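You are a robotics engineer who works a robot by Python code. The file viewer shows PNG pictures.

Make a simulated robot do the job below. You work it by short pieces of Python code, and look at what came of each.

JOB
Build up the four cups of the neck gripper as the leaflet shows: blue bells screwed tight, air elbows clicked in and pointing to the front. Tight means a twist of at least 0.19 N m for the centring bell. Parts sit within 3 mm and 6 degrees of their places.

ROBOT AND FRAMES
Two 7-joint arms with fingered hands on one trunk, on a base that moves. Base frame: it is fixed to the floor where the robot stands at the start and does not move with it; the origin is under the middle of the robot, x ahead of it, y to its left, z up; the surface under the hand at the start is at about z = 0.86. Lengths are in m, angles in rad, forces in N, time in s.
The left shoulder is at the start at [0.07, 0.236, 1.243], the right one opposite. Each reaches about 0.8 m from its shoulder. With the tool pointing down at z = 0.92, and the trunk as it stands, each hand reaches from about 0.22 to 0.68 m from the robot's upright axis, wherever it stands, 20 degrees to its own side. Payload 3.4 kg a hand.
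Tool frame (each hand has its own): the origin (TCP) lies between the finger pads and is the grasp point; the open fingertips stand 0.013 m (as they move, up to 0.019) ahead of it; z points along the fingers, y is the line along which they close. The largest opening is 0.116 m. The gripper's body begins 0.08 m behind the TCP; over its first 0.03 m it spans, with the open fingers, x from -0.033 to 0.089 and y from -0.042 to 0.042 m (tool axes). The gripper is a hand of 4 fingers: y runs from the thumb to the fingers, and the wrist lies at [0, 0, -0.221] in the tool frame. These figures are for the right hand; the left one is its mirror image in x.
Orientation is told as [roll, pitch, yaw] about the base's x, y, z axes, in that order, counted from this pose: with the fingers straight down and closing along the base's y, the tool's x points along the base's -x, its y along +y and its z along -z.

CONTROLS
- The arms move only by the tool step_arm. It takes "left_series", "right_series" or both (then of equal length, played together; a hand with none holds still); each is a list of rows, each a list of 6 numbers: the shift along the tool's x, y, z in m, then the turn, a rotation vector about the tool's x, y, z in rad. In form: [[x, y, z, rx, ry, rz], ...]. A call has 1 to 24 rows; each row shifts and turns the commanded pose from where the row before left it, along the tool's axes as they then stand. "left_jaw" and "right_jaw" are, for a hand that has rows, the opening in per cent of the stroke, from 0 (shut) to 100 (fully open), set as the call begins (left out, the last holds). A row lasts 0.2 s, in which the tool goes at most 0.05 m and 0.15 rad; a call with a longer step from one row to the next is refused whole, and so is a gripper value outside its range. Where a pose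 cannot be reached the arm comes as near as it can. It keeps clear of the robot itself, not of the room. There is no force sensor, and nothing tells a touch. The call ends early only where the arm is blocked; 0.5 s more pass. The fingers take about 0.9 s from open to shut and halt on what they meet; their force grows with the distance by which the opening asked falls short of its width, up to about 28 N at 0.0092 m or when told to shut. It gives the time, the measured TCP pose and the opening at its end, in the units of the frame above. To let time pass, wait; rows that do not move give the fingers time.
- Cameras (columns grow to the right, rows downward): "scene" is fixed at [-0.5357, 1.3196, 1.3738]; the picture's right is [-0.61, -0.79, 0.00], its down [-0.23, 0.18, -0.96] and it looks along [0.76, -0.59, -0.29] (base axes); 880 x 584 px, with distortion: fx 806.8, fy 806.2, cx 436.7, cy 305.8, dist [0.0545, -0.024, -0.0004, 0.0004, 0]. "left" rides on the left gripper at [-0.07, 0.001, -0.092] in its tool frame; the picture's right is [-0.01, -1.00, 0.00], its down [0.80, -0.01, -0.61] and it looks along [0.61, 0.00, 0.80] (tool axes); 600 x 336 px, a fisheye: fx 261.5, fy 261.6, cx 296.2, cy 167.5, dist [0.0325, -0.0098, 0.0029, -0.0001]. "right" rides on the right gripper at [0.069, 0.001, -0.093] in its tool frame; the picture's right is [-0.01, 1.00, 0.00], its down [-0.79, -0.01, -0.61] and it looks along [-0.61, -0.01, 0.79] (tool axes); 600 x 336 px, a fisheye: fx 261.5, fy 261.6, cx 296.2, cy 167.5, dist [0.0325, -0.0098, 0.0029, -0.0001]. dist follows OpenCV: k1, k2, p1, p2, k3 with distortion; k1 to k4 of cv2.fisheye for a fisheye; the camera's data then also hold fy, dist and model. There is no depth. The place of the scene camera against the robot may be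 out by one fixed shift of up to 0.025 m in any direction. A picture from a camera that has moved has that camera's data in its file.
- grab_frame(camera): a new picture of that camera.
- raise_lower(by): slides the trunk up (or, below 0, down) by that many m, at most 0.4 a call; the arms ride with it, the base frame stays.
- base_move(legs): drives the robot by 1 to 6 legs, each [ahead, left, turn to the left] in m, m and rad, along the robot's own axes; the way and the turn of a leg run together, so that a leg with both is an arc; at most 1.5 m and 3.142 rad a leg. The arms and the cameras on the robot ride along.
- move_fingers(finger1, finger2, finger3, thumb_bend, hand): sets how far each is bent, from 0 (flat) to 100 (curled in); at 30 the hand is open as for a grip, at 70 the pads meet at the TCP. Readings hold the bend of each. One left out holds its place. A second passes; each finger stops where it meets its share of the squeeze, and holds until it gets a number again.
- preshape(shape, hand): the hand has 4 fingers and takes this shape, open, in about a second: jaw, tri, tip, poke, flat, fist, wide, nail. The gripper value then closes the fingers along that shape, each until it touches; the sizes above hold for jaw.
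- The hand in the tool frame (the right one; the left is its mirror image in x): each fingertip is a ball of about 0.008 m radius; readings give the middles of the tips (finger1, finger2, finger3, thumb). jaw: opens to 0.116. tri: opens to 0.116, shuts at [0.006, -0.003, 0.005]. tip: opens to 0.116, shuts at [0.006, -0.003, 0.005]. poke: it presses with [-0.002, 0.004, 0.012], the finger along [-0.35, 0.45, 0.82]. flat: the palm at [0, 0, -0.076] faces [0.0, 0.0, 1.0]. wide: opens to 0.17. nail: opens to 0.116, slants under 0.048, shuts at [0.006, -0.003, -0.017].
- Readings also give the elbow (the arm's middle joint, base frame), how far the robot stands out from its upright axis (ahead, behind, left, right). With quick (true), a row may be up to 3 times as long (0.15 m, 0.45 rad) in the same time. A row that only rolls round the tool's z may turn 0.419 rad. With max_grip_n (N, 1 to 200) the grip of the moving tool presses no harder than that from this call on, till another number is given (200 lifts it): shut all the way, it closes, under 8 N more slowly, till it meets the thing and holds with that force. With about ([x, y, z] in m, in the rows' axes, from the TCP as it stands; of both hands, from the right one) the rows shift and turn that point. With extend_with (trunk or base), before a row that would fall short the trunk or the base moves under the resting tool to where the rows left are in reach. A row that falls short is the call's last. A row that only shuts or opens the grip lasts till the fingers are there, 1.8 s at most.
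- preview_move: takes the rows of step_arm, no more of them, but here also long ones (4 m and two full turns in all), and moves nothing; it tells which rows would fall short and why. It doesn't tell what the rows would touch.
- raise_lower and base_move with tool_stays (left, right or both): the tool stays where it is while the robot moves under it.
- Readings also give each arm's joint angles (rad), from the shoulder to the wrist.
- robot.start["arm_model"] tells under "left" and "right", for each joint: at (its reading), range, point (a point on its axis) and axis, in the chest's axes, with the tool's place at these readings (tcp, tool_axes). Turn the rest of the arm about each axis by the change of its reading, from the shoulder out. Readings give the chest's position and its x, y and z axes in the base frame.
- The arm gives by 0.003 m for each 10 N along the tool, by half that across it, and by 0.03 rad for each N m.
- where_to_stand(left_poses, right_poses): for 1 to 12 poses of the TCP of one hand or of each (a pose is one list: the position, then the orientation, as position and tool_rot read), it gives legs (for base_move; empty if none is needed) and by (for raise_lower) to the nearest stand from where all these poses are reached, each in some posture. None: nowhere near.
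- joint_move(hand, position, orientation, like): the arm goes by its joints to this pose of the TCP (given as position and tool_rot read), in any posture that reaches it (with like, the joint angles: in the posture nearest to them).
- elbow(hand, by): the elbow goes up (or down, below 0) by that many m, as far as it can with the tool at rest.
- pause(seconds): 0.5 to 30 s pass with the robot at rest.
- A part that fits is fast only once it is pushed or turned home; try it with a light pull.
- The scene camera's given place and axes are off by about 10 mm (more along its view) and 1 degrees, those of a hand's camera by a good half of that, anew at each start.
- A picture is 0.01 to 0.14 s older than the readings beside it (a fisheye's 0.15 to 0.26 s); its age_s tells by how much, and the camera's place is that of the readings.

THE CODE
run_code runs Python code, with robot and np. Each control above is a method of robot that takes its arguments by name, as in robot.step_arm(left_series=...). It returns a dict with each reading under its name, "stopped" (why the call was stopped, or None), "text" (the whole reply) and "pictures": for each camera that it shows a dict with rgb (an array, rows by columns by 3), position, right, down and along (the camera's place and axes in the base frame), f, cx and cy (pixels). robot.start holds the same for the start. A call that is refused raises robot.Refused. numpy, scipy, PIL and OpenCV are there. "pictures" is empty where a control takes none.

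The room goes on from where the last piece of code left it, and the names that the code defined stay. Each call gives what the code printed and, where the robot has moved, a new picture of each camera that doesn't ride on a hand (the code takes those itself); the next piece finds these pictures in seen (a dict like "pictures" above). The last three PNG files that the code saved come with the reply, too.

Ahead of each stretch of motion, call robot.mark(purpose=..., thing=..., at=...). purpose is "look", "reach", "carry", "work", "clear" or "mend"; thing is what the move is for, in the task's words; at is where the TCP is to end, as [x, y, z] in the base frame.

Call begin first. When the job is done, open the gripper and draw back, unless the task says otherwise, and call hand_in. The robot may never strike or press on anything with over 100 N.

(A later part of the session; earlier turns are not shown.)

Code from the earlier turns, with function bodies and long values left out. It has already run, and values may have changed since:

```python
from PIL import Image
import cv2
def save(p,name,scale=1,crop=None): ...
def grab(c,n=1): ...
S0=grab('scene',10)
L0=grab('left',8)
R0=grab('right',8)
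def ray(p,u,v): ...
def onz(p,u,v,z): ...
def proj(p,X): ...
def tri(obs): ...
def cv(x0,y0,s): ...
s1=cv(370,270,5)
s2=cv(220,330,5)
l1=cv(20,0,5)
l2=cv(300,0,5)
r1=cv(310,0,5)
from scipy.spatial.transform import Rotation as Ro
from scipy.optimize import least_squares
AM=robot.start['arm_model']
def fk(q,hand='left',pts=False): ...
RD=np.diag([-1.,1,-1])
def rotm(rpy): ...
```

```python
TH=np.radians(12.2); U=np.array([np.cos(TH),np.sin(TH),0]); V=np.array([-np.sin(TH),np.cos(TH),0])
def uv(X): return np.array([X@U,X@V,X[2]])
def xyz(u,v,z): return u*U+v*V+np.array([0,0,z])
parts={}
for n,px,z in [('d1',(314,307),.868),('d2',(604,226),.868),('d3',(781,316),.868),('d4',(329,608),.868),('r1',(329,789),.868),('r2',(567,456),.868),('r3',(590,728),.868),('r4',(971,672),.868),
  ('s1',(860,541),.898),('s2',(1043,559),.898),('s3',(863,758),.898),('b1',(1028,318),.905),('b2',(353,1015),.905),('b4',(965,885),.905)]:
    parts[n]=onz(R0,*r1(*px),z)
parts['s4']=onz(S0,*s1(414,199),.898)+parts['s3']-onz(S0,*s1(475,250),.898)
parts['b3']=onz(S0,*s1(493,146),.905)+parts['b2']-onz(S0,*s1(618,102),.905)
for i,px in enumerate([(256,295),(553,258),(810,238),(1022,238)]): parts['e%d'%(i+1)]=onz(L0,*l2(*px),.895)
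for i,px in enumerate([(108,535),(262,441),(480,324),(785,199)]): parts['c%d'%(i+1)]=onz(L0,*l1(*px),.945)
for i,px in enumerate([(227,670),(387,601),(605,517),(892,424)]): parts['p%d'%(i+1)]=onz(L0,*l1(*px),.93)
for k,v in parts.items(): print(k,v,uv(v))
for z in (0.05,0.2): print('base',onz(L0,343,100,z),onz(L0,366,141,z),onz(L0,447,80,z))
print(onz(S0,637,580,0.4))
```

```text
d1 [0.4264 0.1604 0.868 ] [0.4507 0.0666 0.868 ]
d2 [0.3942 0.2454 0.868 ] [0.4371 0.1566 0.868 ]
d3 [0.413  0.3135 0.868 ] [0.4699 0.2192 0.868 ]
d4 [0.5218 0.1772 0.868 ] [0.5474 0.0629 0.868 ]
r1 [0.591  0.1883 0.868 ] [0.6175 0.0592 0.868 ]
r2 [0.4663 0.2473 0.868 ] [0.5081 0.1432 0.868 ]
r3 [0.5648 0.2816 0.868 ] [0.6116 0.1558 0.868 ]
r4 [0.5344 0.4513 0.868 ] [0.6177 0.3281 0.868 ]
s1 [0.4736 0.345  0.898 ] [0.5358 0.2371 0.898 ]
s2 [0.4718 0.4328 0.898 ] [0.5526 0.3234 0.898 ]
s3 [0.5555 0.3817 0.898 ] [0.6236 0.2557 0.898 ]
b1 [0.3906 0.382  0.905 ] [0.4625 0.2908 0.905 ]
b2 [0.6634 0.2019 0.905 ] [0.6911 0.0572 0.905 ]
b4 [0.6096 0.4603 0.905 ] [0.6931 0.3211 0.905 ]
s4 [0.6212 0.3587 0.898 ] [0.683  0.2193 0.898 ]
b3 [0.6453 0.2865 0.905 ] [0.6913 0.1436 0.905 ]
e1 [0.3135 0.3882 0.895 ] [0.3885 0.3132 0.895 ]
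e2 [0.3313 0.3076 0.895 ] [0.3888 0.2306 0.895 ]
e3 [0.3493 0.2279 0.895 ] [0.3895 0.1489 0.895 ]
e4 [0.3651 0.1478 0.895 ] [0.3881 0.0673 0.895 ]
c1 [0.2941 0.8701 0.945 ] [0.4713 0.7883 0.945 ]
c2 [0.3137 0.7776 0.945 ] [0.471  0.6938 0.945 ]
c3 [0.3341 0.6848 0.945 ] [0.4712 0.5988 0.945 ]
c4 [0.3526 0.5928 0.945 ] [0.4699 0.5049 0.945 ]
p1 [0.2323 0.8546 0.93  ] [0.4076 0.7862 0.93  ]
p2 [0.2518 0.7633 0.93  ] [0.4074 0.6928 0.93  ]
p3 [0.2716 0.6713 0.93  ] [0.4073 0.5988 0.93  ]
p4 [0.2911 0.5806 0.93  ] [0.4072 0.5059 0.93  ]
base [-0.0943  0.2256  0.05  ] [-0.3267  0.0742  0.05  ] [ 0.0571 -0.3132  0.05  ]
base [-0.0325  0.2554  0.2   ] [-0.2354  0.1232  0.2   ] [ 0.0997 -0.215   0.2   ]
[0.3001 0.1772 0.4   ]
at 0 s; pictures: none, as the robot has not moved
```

```python
def row_between(p0,R0_,p1,R1_):
    return list(R0_.T@(np.array(p1)-p0))+list(Ro.from_matrix(R0_.T@R1_).as_rotvec())
st=robot.start
def stand(us,vs,relh):
    psi=TH+np.radians(relh); Rz=Ro.from_euler('z',psi).as_matrix()
    ax=xyz(us,vs,0)-Rz@np.array([0.07,0.236,0]); return ax,psi,Rz
def prev(seq,ax,psi,Rz):
    p=np.array(st['left_position']); R=rotm(st['left_tool_rot']); rows=[]
    for X,yaw in seq:
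        p1=Rz.T@(X-ax); R1=rotm([0,0,yaw-psi]); rows.append([float(a) for a in row_between(p,R,p1,R1)]); p,R=p1,R1
    return robot.preview_move(left_series=rows)
def at(n,z): X=parts[n].copy(); X[2]=z; return X
a=stand(0.25,0.34,-30); print(a[:2])
yw=TH+np.pi/2
r=prev([(at('d3',1.0),yw),(at('b2',1.0),yw),(at('b2',0.89),yw),(at('b2',1.03),yw),(at('c4',1.03),yw),(at('c1',1.03),yw),(at('c1',0.95),yw),(at('c1',1.03),yw),(at('b1',1.0),yw),(at('b1',0.89),yw),(at('e1',0.89),yw)],*a)
print(r)
```

```text
(array([0.0337, 0.1818, 0.    ]), np.float64(-0.31066860685499065))
{'stopped': None, 'text': 'left hand would fall short: row 2, 3, 4, 9, 10, 11 (row 2: joint 1, 2 at its end (1 is at the shoulder); short by 0.049 m and 0.0 rad; the last pose is in reach with the trunk moved by 0.1 m; with extend_with the robot looks for a place from which the rows are in reach)\nleft fingertips at the last pose, as now bent (base frame): [[0.136, 0.264, 0.884], [0.155, 0.231, 0.884], [0.27, 0.297, 0.885], [0.251, 0.33, 0.885]]', 'left hand would fall short': 'row 2, 3, 4, 9, 10, 11 (row 2: joint 1, 2 at its end (1 is at the shoulder); short by 0.049 m and 0.0 rad; the last pose is in reach with the trunk moved by 0.1 m; with extend_with the robot looks for a place from which the rows are in reach)', 'left fingertips at the last pose, as now bent (base frame)': [[0.136, 0.264, 0.884], [0.155, 0.231, 0.884], [0.27, 0.297, 0.885], [0.251, 0.33, 0.885]], 'pictures': {}}
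at 0 s; pictures: scene
```

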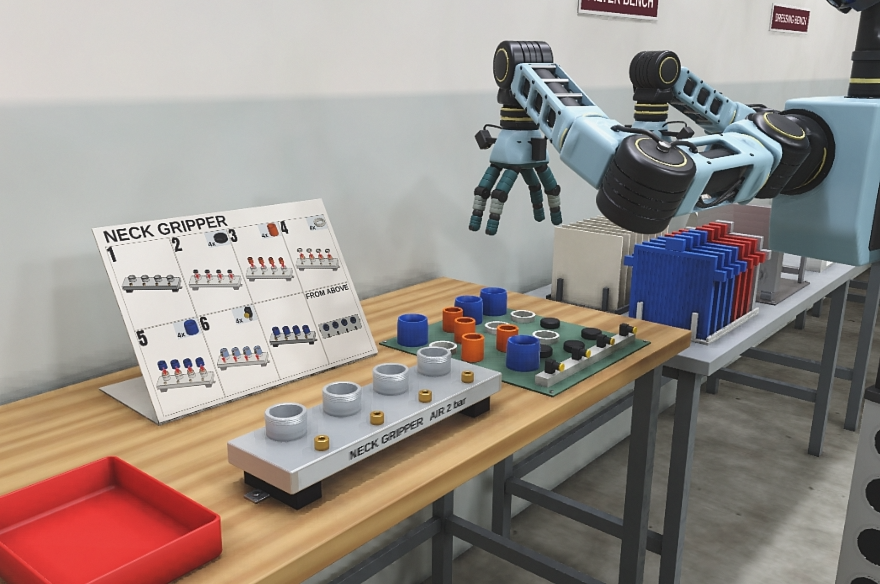

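```python
RNG=np.array(AM['left']['range'])
def ik(X,R,q0,hand='left',w=0.002,qn=None):
    qn=q0 if qn is None else qn
    def f(q):
        T,A=fk(q,hand); return np.r_[(T-X),0.2*Ro.from_matrix(A@R.T).as_rotvec(),w*(q-qn)]
    s=least_squares(f,np.clip(q0,RNG[:,0]+.06,RNG[:,1]-.06),bounds=(RNG[:,0]+.05,RNG[:,1]-.05))
    return s.x,np.linalg.norm(s.fun[:6])
qn=np.array([0.7,0.7,-0.6,1.3,-1.2,1.5,0.])
qn2=np.array([1.0,0.5,1.0,1.3,-1.4,1.5,0.])
print(fk(qn,pts=True)); print(fk(qn2,pts=True))
```

```text
(array([ 0.5049,  0.1524, -0.2494]), array([[-0.1961, -0.9753, -0.1016],
       [-0.4592,  0.1829, -0.8693],
       [ 0.8664, -0.1238, -0.4837]]), [array([0.0674, 0.1669, 0.0005]), array([0.0673, 0.2338, 0.0006]), array([ 0.1079,  0.2867, -0.0472]), array([ 0.2273,  0.3979, -0.1514]), array([ 0.3281,  0.3954, -0.1608]), array([ 0.5274,  0.345 , -0.1423]), array([ 0.5218,  0.2972, -0.1689])])
(array([0.4559, 0.5482, 0.1874]), array([[-0.8292, -0.1122,  0.5476],
       [-0.1809, -0.873 , -0.4529],
       [ 0.5289, -0.4746,  0.7036]]), [array([0.0674, 0.1669, 0.0005]), array([0.0673, 0.2338, 0.0006]), array([ 0.128 ,  0.2732, -0.0381]), array([ 0.2682,  0.3863, -0.1091]), array([ 0.3036,  0.4754, -0.0765]), array([0.3347, 0.6485, 0.0315]), array([0.3648, 0.6236, 0.0702])])
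at 0 s; pictures: none, as the robot has not moved
```

```python
qB=np.array([0.8,0.8,-0.9,1.3,1.0,-1.4,0.])
def tochest(X,yaw,ax,psi,Rz,zc=1.243):
    return Rz.T@(X-ax)-np.array([0,0,zc]), rotm([0,0,yaw-psi])
for (us,vs,relh,zc) in [(0.22,0.36,-20,1.28),(0.25,0.34,-30,1.28),(0.18,0.36,-12.2,1.25)]:
    a=stand(us,vs,relh); print('stand',a[0],np.degrees(a[1]),uv(a[0]))
    for n,z in [('d1',.872),('d3',.872),('d4',.872),('r1',.872),('s4',.89),('b1',.895),('b2',.895),('b2',1.0),('b3',.895),('b4',.895),('e1',.89),('e1',1.0),('c4',.95),('c4',1.05),('c1',.95),('c1',1.05),('p1',.94)]:
        X,R=tochest(at(n,z),TH-np.pi/2,*a,zc)
        q,e=ik(X,R,qB); T,A,P=fk(q,pts=True)
        print(n,z,X.round(2),q.round(2),'err %.4f'%e,'elbow',P[3].round(2))
```

```text
stand [0.0376 0.174  0.    ] -7.8 [0.0735 0.1622 0.    ]
d1 0.872 [ 0.39  0.04 -0.41] [ 0.52  0.28 -0.98  1.73  0.6  -1.78  1.37] err 0.0000 elbow [ 0.21  0.29 -0.22]
d3 0.872 [ 0.35  0.19 -0.41] [ 0.35  0.83 -0.85  2.07  0.8  -1.62  1.28] err 0.0000 elbow [ 0.16  0.42 -0.18]
d4 0.872 [ 0.48  0.07 -0.41] [ 0.72  0.25 -0.96  1.38  0.71 -1.66  1.18] err 0.0000 elbow [ 0.26  0.28 -0.19]
r1 0.872 [ 0.55  0.09 -0.41] [ 0.9   0.16 -0.97  1.    0.78 -1.54  0.99] err 0.0000 elbow [ 0.29  0.25 -0.16]
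s4 0.89 [ 0.55  0.26 -0.39] [ 0.85  0.55 -0.87  1.15  0.92 -1.55  0.74] err 0.0000 elbow [ 0.26  0.36 -0.15]
b1 0.895 [ 0.32  0.25 -0.38] [ 0.39  1.21 -0.91  2.24  0.99 -1.42  1.3 ] err 0.0001 elbow [ 0.13  0.48 -0.1 ]
b2 0.895 [ 0.62  0.11 -0.38] [ 1.21 -0.12 -0.98  0.21  0.89 -1.33  0.65] err 0.0040 elbow [ 0.32  0.18 -0.08]
b2 1.0 [ 0.62  0.11 -0.28] [ 1.26  0.06 -0.94  0.65  0.9  -1.66  0.81] err 0.0001 elbow [ 0.33  0.23 -0.07]
b3 0.895 [ 0.59  0.19 -0.38] [ 0.99  0.3  -0.92  0.88  0.87 -1.53  0.76] err 0.0000 elbow [ 0.3   0.29 -0.13]
b4 0.895 [ 0.53  0.36 -0.38] [ 0.78  0.78 -0.81  1.23  1.03 -1.52  0.6 ] err 0.0000 elbow [ 0.23  0.41 -0.13]
e1 0.89 [ 0.24  0.25 -0.39] [ 0.34  1.39 -1.09  2.46  0.87 -1.28  1.48] err 0.0019 elbow [ 0.1   0.5  -0.06]
e1 1.0 [ 0.24  0.25 -0.28] [ 0.6   1.39 -0.87  2.46  1.41 -1.59  1.37] err 0.0412 elbow [ 0.12  0.5  -0.05]
c4 0.95 [ 0.26  0.46 -0.33] [ 0.81  2.   -1.4   2.21  1.49 -0.97  0.61] err 0.0001 elbow [0.01 0.49 0.06]
c4 1.05 [ 0.26  0.46 -0.23] [ 1.05  2.15 -1.26  2.29  1.7  -1.29  0.51] err 0.0001 elbow [-0.04  0.48  0.07]
c1 0.95 [ 0.16  0.72 -0.33] [ 1.1   1.92 -1.76  1.19  2.   -1.07 -0.52] err 0.0001 elbow [0.   0.5  0.03]
c1 1.05 [ 0.16  0.72 -0.23] [ 1.22  2.06 -1.5   1.27  1.8  -1.4  -0.45] err 0.0000 elbow [-0.03  0.49  0.04]
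p1 0.94 [ 0.1   0.7  -0.34] [ 1.27  2.13 -1.9   1.37  1.88 -1.04 -0.52] err 0.0001 elbow [-0.05  0.48  0.03]
stand [0.0337 0.1818 0.    ] -17.8 [0.0714 0.1706 0.    ]
d1 0.872 [ 0.38  0.1  -0.41] [ 0.42  0.45 -0.88  1.87  0.62 -1.77  1.47] err 0.0000 elbow [ 0.19  0.33 -0.22]
d3 0.872 [ 0.32  0.24 -0.41] [ 0.28  1.1  -0.85  2.2   0.89 -1.45  1.46] err 0.0001 elbow [ 0.13  0.47 -0.13]
d4 0.872 [ 0.47  0.14 -0.41] [ 0.62  0.47 -0.86  1.57  0.75 -1.67  1.27] err 0.0000 elbow [ 0.23  0.34 -0.2 ]
r1 0.872 [ 0.53  0.18 -0.41] [ 0.78  0.41 -0.88  1.25  0.81 -1.58  1.1 ] err 0.0000 elbow [ 0.26  0.32 -0.17]
s4 0.89 [ 0.51  0.35 -0.39] [ 0.69  0.83 -0.77  1.37  1.02 -1.53  0.85] err 0.0000 elbow [ 0.21  0.42 -0.14]
b1 0.895 [ 0.28  0.3  -0.39] [ 0.48  1.51 -1.14  2.36  1.04 -1.16  1.46] err 0.0001 elbow [ 0.1   0.51 -0.03]
b2 0.895 [ 0.59  0.21 -0.39] [ 1.    0.31 -0.9   0.83  0.87 -1.52  0.88] err 0.0000 elbow [ 0.3   0.3  -0.13]
b2 1.0 [ 0.59  0.21 -0.28] [ 1.11  0.38 -0.85  1.04  0.92 -1.76  0.95] err 0.0000 elbow [ 0.31  0.32 -0.1 ]
b3 0.895 [ 0.55  0.29 -0.39] [ 0.83  0.59 -0.83  1.17  0.93 -1.56  0.88] err 0.0000 elbow [ 0.26  0.37 -0.14]
b4 0.895 [ 0.46  0.44 -0.39] [ 0.59  1.09 -0.76  1.42  1.2  -1.41  0.7 ] err 0.0000 elbow [ 0.17  0.47 -0.11]
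e1 0.89 [ 0.2   0.28 -0.39] [ 0.39  1.57 -1.24  2.46  0.92 -1.09  1.57] err 0.0203 elbow [ 0.09  0.51 -0.02]
e1 1.0 [ 0.2   0.28 -0.28] [ 0.64  1.69 -1.    2.46  1.57 -1.37  1.31] err 0.0626 elbow [0.08 0.51 0.02]
c4 0.95 [ 0.18  0.49 -0.33] [ 0.87  2.25 -1.62  2.26  1.53 -0.84  0.55] err 0.0001 elbow [-0.05  0.47  0.1 ]
c4 1.05 [ 0.18  0.49 -0.23] [ 1.14  2.45 -1.43  2.35  1.72 -1.24  0.42] err 0.0001 elbow [-0.11  0.43  0.09]
c1 0.95 [ 0.04  0.73 -0.33] [ 1.51  2.2  -1.96  1.17  1.78 -1.19 -0.56] err 0.0001 elbow [-0.07  0.47 -0.  ]
c1 1.05 [ 0.04  0.73 -0.23] [ 1.44  2.29 -1.62  1.25  1.69 -1.47 -0.52] err 0.0000 elbow [-0.09  0.46  0.02]
p1 0.94 [-0.02  0.7  -0.34] [ 1.54  2.41 -1.97  1.33  1.7  -1.18 -0.58] err 0.0000 elbow [-0.12  0.44 -0.01]
stand [0.0299 0.1539 0.    ] 0.0 [0.0617 0.1441 0.    ]
d1 0.872 [ 0.4   0.01 -0.38] [ 0.63  0.19 -1.02  1.67  0.65 -1.83  1.29] err 0.0000 elbow [ 0.24  0.26 -0.21]
d3 0.872 [ 0.38  0.16 -0.38] [ 0.5   0.71 -0.89  2.    0.84 -1.73  1.17] err 0.0000 elbow [ 0.19  0.39 -0.18]
d4 0.872 [ 0.49  0.02 -0.38] [ 0.84  0.12 -1.    1.27  0.74 -1.69  1.09] err 0.0000 elbow [ 0.28  0.24 -0.17]
r1 0.872 [ 0.56  0.03 -0.38] [ 1.03 -0.02 -1.01  0.78  0.8  -1.54  0.87] err 0.0001 elbow [ 0.31  0.2  -0.13]
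s4 0.89 [ 0.59  0.2  -0.36] [ 1.02  0.34 -0.92  0.92  0.91 -1.57  0.62] err 0.0000 elbow [ 0.3   0.3  -0.12]
b1 0.895 [ 0.36  0.23 -0.36] [ 0.49  1.03 -0.85  2.16  1.02 -1.61  1.14] err 0.0000 elbow [ 0.16  0.46 -0.13]
b2 0.895 [ 0.63  0.05 -0.36] [ 1.27 -0.22 -1.    0.2   0.89 -1.32  0.61] err 0.0212 elbow [ 0.32  0.15 -0.06]
b2 1.0 [ 0.63  0.05 -0.25] [ 1.45 -0.23 -0.96  0.2   0.93 -1.54  0.61] err 0.0113 elbow [ 0.33  0.15 -0.01]
b3 0.895 [ 0.62  0.13 -0.36] [ 1.18  0.04 -0.97  0.5   0.89 -1.48  0.59] err 0.0001 elbow [ 0.33  0.22 -0.09]
b4 0.895 [ 0.58  0.31 -0.36] [ 0.98  0.56 -0.87  1.    0.97 -1.58  0.47] err 0.0000 elbow [ 0.28  0.36 -0.12]
e1 0.89 [ 0.28  0.23 -0.36] [ 0.41  1.27 -0.97  2.43  0.99 -1.45  1.3 ] err 0.0001 elbow [ 0.12  0.49 -0.09]
e1 1.0 [ 0.28  0.23 -0.25] [ 0.7   1.27 -0.81  2.46  1.43 -1.73  1.31] err 0.0198 elbow [ 0.15  0.49 -0.06]
c4 0.95 [ 0.32  0.44 -0.3 ] [ 0.8   1.8  -1.17  2.1   1.54 -1.19  0.55] err 0.0000 elbow [0.05 0.51 0.04]
c4 1.05 [ 0.32  0.44 -0.2 ] [ 1.    1.88 -1.03  2.14  1.71 -1.48  0.52] err 0.0000 elbow [0.03 0.5  0.05]
c1 0.95 [ 0.26  0.72 -0.3 ] [ 0.83  1.72 -1.31  1.06  1.9  -1.22 -0.49] err 0.0001 elbow [0.06 0.51 0.02]
c1 1.05 [ 0.26  0.72 -0.2 ] [-0.14  1.21  0.84  1.1   0.9  -1.96 -0.57] err 0.0001 elbow [ 0.08  0.5  -0.08]
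p1 0.94 [ 0.2   0.7  -0.31] [ 1.03  1.92 -1.6   1.3   1.92 -1.12 -0.49] err 0.0001 elbow [0.01 0.5  0.04]
at 0 s; pictures: none, as the robot has not moved
```

```python
def show(r,keys=('stopped','clock','left_position','left_tool_rot','left_grip_width','left_bend','left_joint angles','left_elbow','robot x, y, heading','chest position')):
    print(' | '.join('%s %s'%(k.replace('left_',''),r.get(k)) for k in keys if k in r))
robot.mark(purpose='reach',thing='stand for the black pads and the cups',at=[0.383,0.615,1.14])
r=robot.base_move(legs=[[0.06,0.155,0.0]])
print(r['text'])
L1=grab('left',6); R1=grab('right',6)
print({k:v for k,v in L1.items() if k!='rgb'})
save(L1,'l.png',2.5); save(R1,'r.png',2.5)
```

```text
clock: 2.0
left_position: [0.3839, 0.617, 1.1384]
left_tool_rot: [-0.007, 0.002, 0.0]
left_grip_width: 0.1164
left_shape: jaw
left_bend: [30.0, 30.0, 30.0, 30.0]
left_fingertips: [[-0.0192, 0.0664, 0.0054], [0.0193, 0.0665, 0.0047], [0.0195, -0.066, 0.0047], [-0.0193, -0.0656, 0.0048]]
left_joint angles: [-1.028, 1.382, 1.482, 2.026, -1.456, 2.012, -1.272]
left_elbow: [0.108, 0.6657, 1.2292]
right_position: [0.4678, 0.2113, 1.1316]
right_tool_rot: [-0.006, 0.004, 0.002]
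right_grip_width: 0.1159
right_shape: jaw
right_bend: [30.0, 30.0, 30.0, 30.0]
right_fingertips: [[0.0186, 0.0658, 0.005], [-0.0189, 0.0664, 0.0045], [-0.0195, -0.0653, 0.0051], [0.0193, -0.0663, 0.0047]]
right_joint angles: [1.471, 0.031, -1.119, 1.531, 1.443, -2.014, -0.122]
right_elbow: [0.4059, -0.0639, 1.2293]
trunk travel left (down, up): [-0.75, 0.19]
robot x, y, heading: [0.0598, 0.1568, 0.002]
stands out: [0.449, 0.263, 0.571, 0.296]
chest position: [0.064, 0.1594, 1.2429]
chest axes: [[1.0, 0.0015, -0.0026], [-0.0016, 1.0, -0.0034], [0.0026, 0.0034, 1.0]]
{'position': array([0.4523, 0.6177, 1.2317]), 'right': array([ 0.0108, -0.9999,  0.0042]), 'down': array([-0.7939, -0.0059,  0.6081]), 'along': array([-0.608 , -0.01  , -0.7939]), 'f': 261.5, 'cx': 296.2, 'cy': 167.5, 'fy': 261.6, 'dist': array([ 0.0325, -0.0098,  0.0029, -0.0001]), 'model': 'fisheye', 'age_s': 0.222}
at 2 s; pictures: scene, l.png, r.png
```

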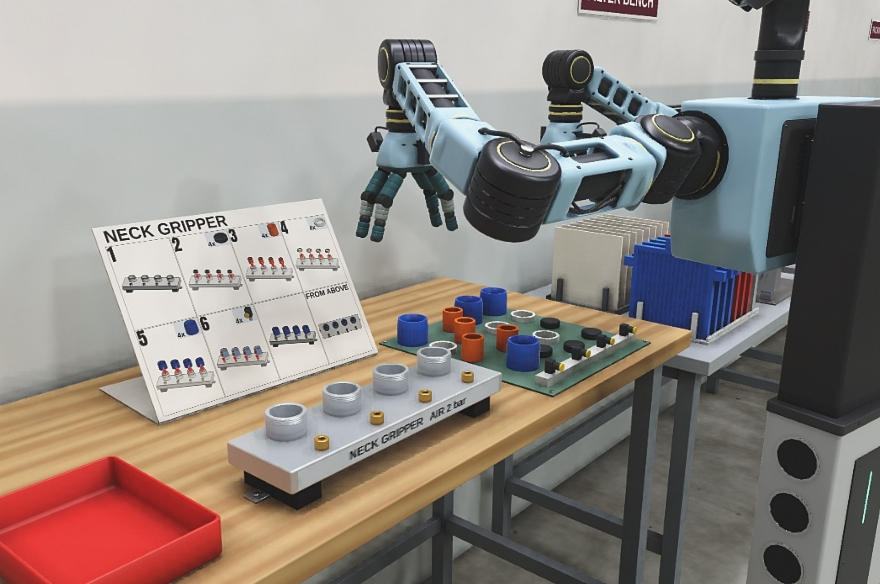

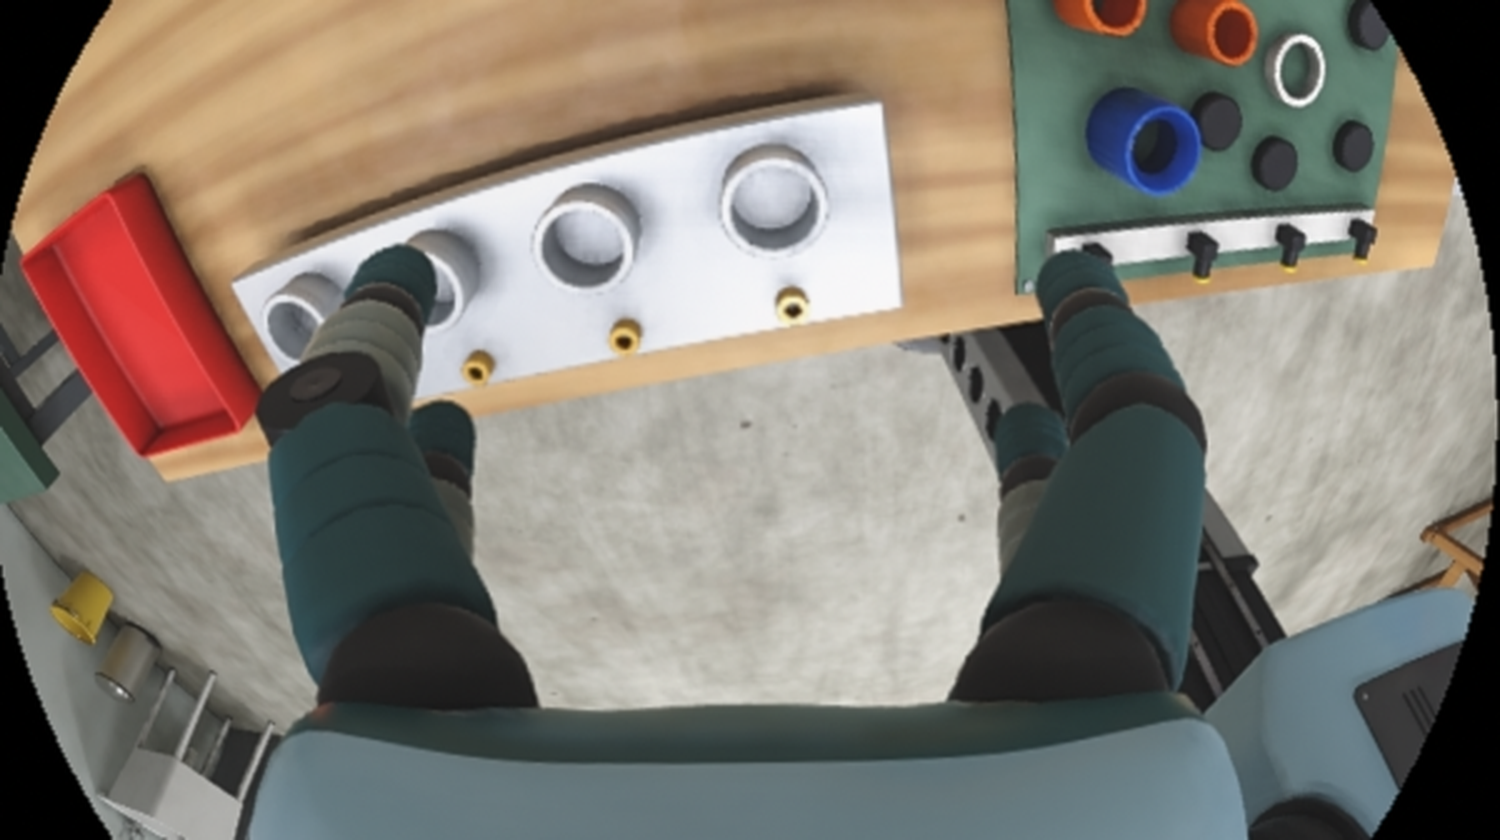

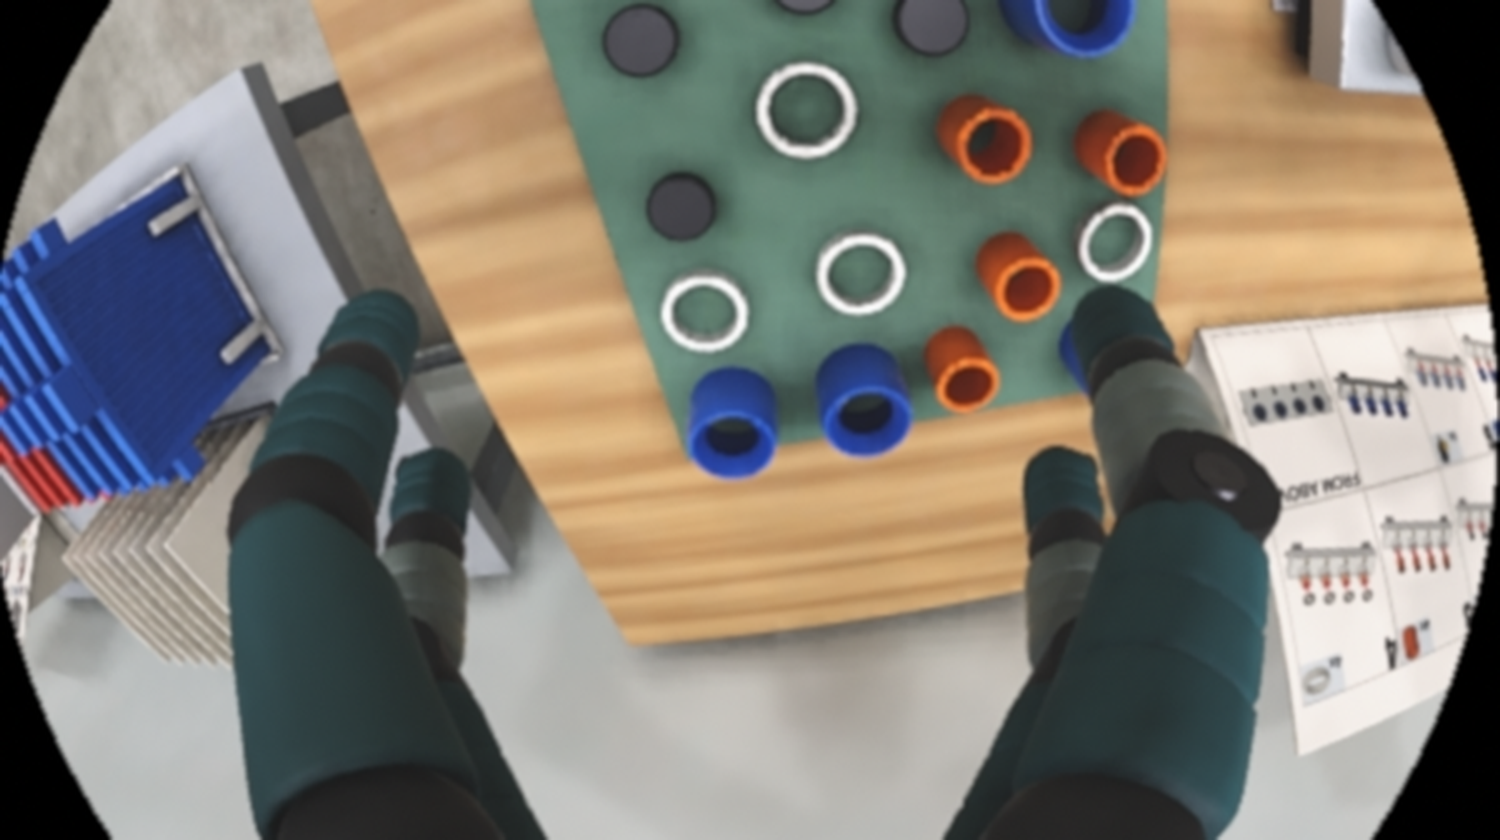

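```python
cur=r
def rows_from(p,R,poses):
    rows=[]
    for p1,R1 in poses:
        rows.append([float(a) for a in row_between(p,R,p1,R1)]); p,R=np.array(p1),R1
    return rows
def ease(n):
    t=np.arange(1,n+1)/n; return 0.5-0.5*np.cos(np.pi*t)
pr=np.array(cur['right_position']); Rr=rotm(cur['right_tool_rot'])
tgt=np.array([0.36,-0.17,1.12])
poses=[(pr+(tgt-pr)*s,Ro.from_euler('z',-0.7*s).as_matrix()@Rr) for s in ease(13)]
rows=rows_from(pr,Rr,poses)
pv=robot.preview_move(right_series=rows); print(pv['text'])
def chest(r): return np.array(r['chest position']),np.array(r['chest axes']).T
c,C=chest(cur)
qA=np.array([0.8,0.6,-0.9,1.5,-2.3,1.7,0.8])
YW=TH+np.pi/2
X=at('d2',1.03)
q,e=ik(C.T@(X-c),C.T@rotm([0,0,YW]),qA); print(q,e)
q0=np.array(cur['left_joint angles'])
for s in np.linspace(0,1,9):
    T,A,P=fk(q0+(q-q0)*s,pts=True); print((C@T+c).round(3),(C@A)[:,2].round(2),(C@P[3]+c).round(2))
save(grab('scene',6),'s.png',8,(345,90,475,250))
```

```text
every row is in reach
right fingertips at the last pose, as now bent (base frame): [[0.387, -0.11, 1.115], [0.416, -0.134, 1.114], [0.332, -0.236, 1.115], [0.302, -0.211, 1.115]]
[ 1.0885  0.5994 -1.0944  2.249  -1.777   1.9571  1.7251] 4.467088897752846e-05
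[0.381 0.615 1.139] [ 0. -0. -1.] [0.11 0.67 1.23]
[0.372 0.608 1.101] [-0.03 -0.08 -1.  ] [0.1  0.66 1.2 ]
[0.374 0.58  1.062] [-0.05 -0.17 -0.98] [0.11 0.65 1.16]
[0.386 0.532 1.033] [-0.08 -0.26 -0.96] [0.13 0.64 1.13]
[0.402 0.468 1.017] [-0.11 -0.32 -0.94] [0.16 0.62 1.1 ]
[0.414 0.397 1.016] [-0.13 -0.32 -0.94] [0.21 0.6  1.08]
[0.416 0.33  1.023] [-0.14 -0.27 -0.95] [0.26 0.58 1.09]
[0.407 0.276 1.03 ] [-0.1  -0.16 -0.98] [0.31 0.55 1.11]
[0.394 0.245 1.03 ] [-0. -0. -1.] [0.35 0.53 1.14]
at 2 s; pictures: scene, s.png
```

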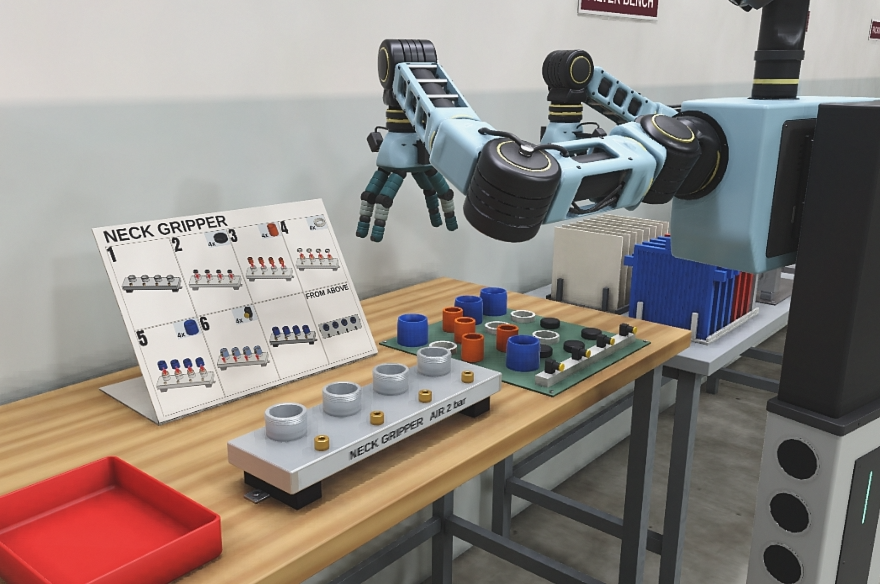

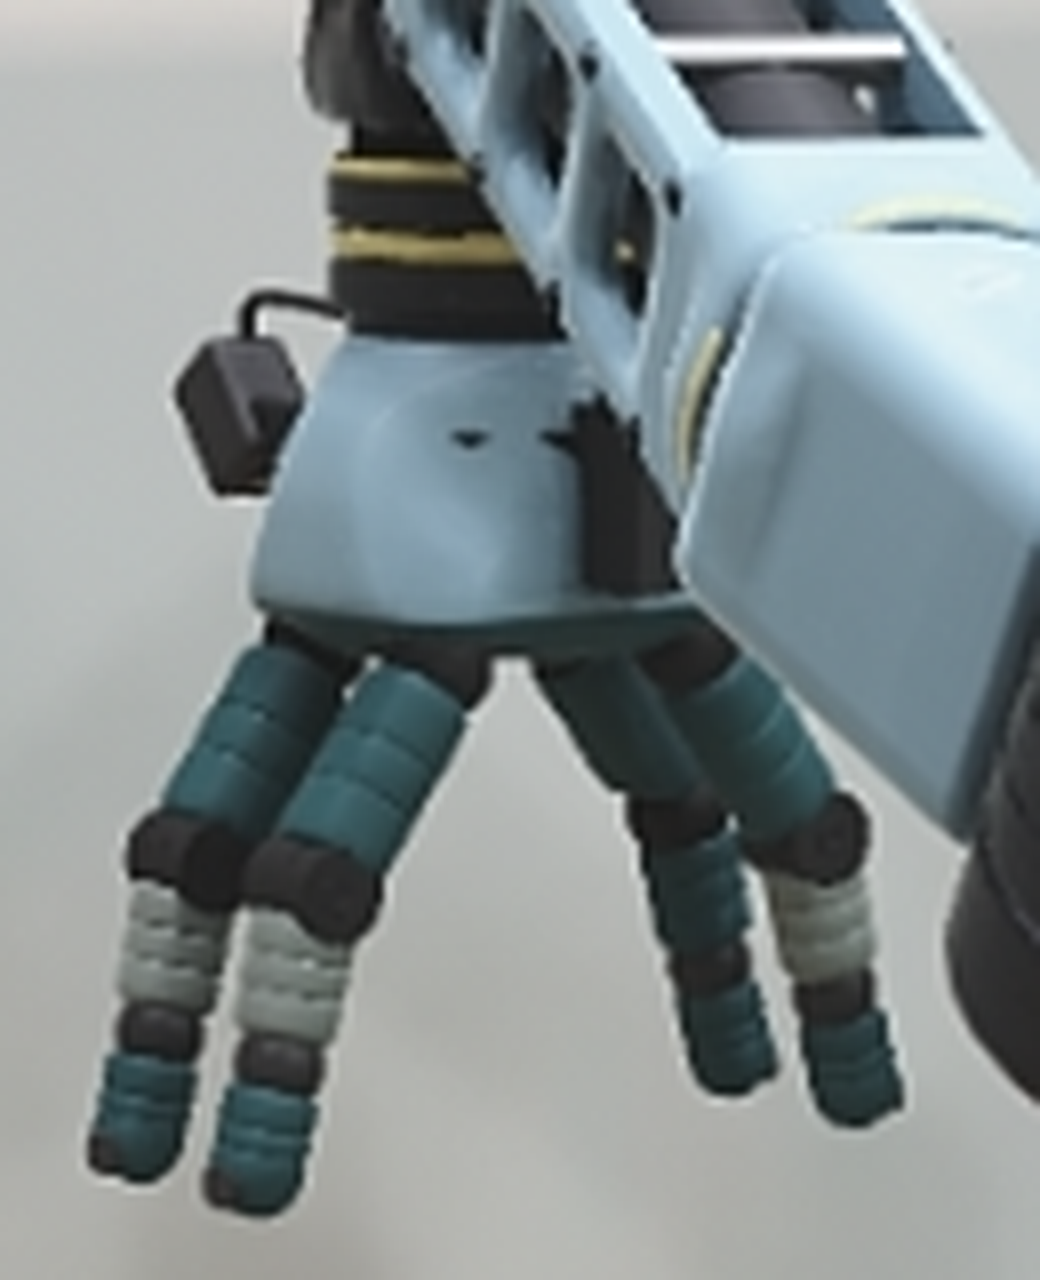

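```python
robot.mark(purpose='clear',thing='right hand out of the way of the mat',at=[0.36,-0.17,1.12])
r=robot.step_arm(right_series=rows); print(r['stopped'],r['right_position'],r['chest position'])
c,C=chest(r)
X=at('d3',1.0)
q,e=ik(C.T@(X-c),C.T@rotm([0,0,YW]),qA); print(q,e)
robot.mark(purpose='reach',thing='black pad 1',at=[float(a) for a in X])
r=robot.joint_move(hand='left',position=[float(a) for a in X],orientation=[0,0,float(YW)],like=[float(a) for a in q])
show(r); cur=r
L2=grab('left',6); save(L2,'l.png',2.5)
```

```text
None [0.3597, -0.1715, 1.1183] [0.0629, 0.1559, 1.245]
[ 0.8001  0.8038 -0.866   2.2808 -1.9139  1.9571  1.4344] 2.97403892283392e-05
stopped None | clock 9.4 | position [0.4123, 0.3144, 1.0013] | tool_rot [0.003, 0.004, 1.78] | grip_width 0.1164 | bend [30.0, 30.0, 30.0, 30.0] | joint angles [0.93, 0.866, -0.991, 2.29, -1.838, 1.869, 1.471] | elbow [0.2948, 0.5856, 1.141] | robot x, y, heading [0.0598, 0.1568, 0.002] | chest position [0.0623, 0.1554, 1.2436]
at 9 s; pictures: scene, l.png
```

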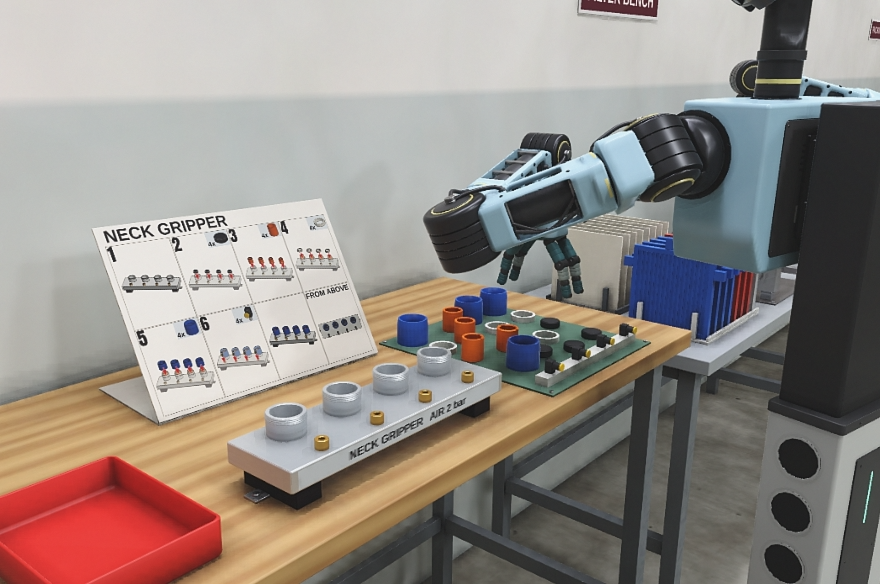

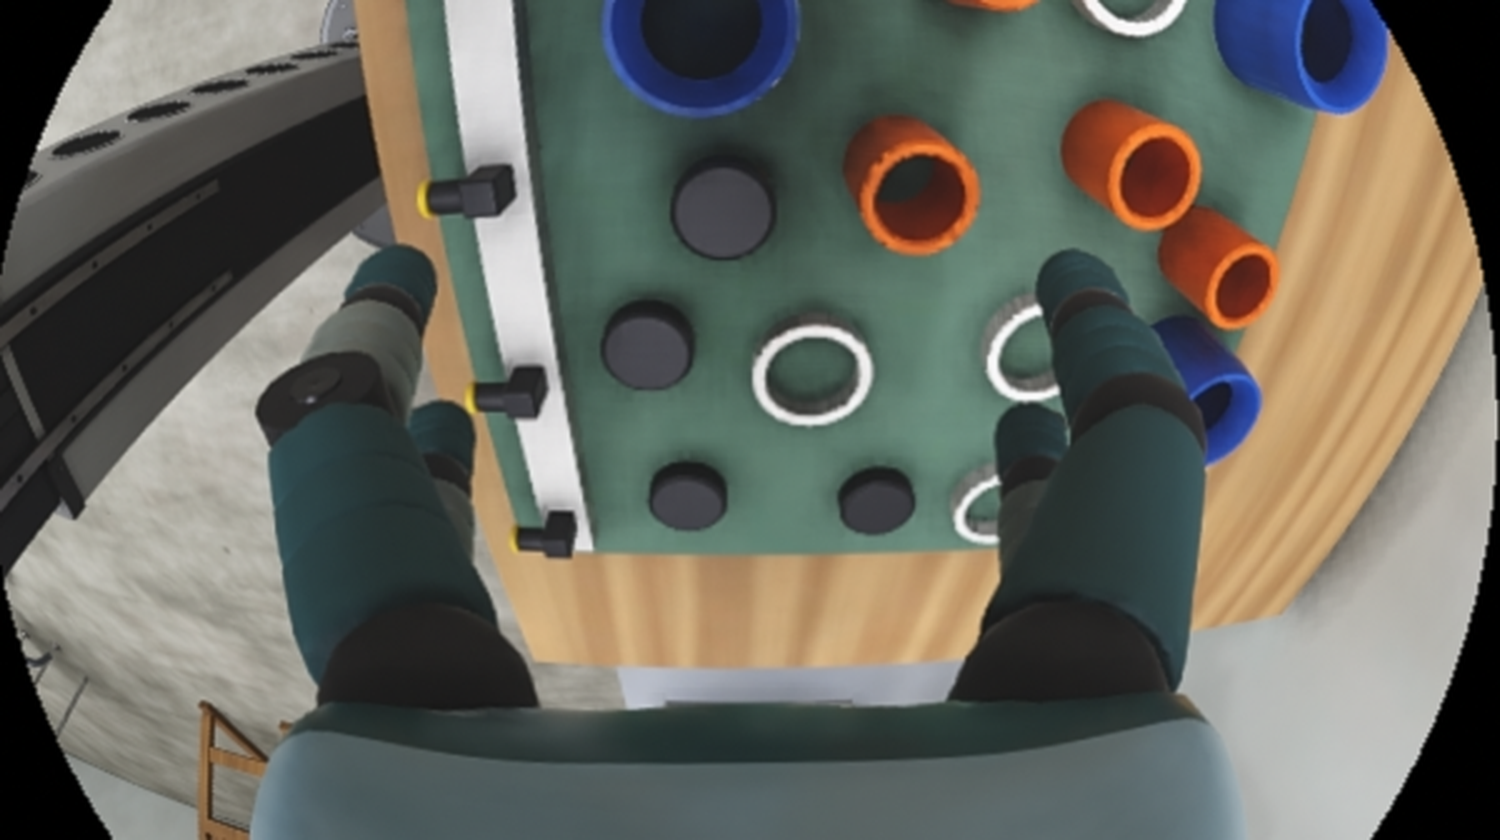

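```python
def camR(p): 
    M=np.stack([p['right'],p['down'],p['along']],1); u_,_,v_=np.linalg.svd(M); return u_@v_
Rt=rotm(cur['left_tool_rot']); pt=np.array(cur['left_position'])
CT=Rt.T@(L2['position']-pt); CR=Rt.T@camR(L2); print(CT,CR)
def toolcam(p,dc=np.zeros(6)):
    q=dict(p); R=CR@Ro.from_rotvec(dc[3:]).as_matrix(); q['position']=CT+CR@dc[:3]; q['right'],q['down'],q['along']=R.T; return q
def ball_outline(p,c,r,n=40):
    d=c-p['position']; L=np.linalg.norm(d); d=d/L; a=np.cross(d,p['down']); a/=np.linalg.norm(a); b=np.cross(d,a)
    t=np.linspace(0,2*np.pi,n); return c-d*r*r/L+r*np.sqrt(1-(r/L)**2)*(np.outer(np.cos(t),a)+np.outer(np.sin(t),b))
def circ(c,r,n=48,R=np.eye(3)):
    t=np.linspace(0,2*np.pi,n,endpoint=False); return np.array(c)+r*(np.outer(np.cos(t),R[:,0])+np.outer(np.sin(t),R[:,1]))
def overlay(p,curves,name,scale=2.5,crop=None,cols=None,gamma=1.0):
    rgb=p['rgb']
    if gamma!=1: rgb=(255*(rgb/255.)**gamma).astype(np.uint8)
    im=Image.fromarray(rgb); x0=y0=0
    if crop: crop=[int(a) for a in crop]; im=im.crop(crop); x0,y0=crop[:2]
    im=np.array(im.resize((int(im.width*scale),int(im.height*scale)),Image.BICUBIC))
    for i,cu in enumerate(curves):
        col=cols[i] if cols else (255,0,0)
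        for u,v in cu:
            cv2.circle(im,(int(round(((u-x0+.5)*scale-.5)*16)),int(round(((v-y0+.5)*scale-.5)*16))),20,col,-1,cv2.LINE_AA,4)
    if name: Image.fromarray(im).save(name)
    return im
tips=np.array([[-.019,.066,.005],[.019,.066,.005],[.019,-.066,.005],[-.019,-.066,.005]])
tc=toolcam(L0)
cs=[proj(tc,ball_outline(tc,t,0.008)) for t in tips]
a=overlay(L0,cs,None,7,(120,85,210,215),gamma=0.6); b=overlay(L0,cs,None,7,(380,85,470,215),gamma=0.6)
Image.fromarray(np.hstack([a,b])).save('a.png')
RAD={'d':.0165,'r':.024,'s':.017,'b':.026,'e':.006,'c':.024,'p':.008}
overlay(L2,[proj(L2,circ(v,RAD[k[0]])) for k,v in parts.items() if k[0] in 'drsbe'],'b.png')
```

```text
[-0.068  0.002 -0.092] [[-0.0089  0.7956  0.6058]
 [-1.     -0.0083 -0.0038]
 [ 0.002  -0.6058  0.7956]]
at 9 s; pictures: a.png, b.png
```

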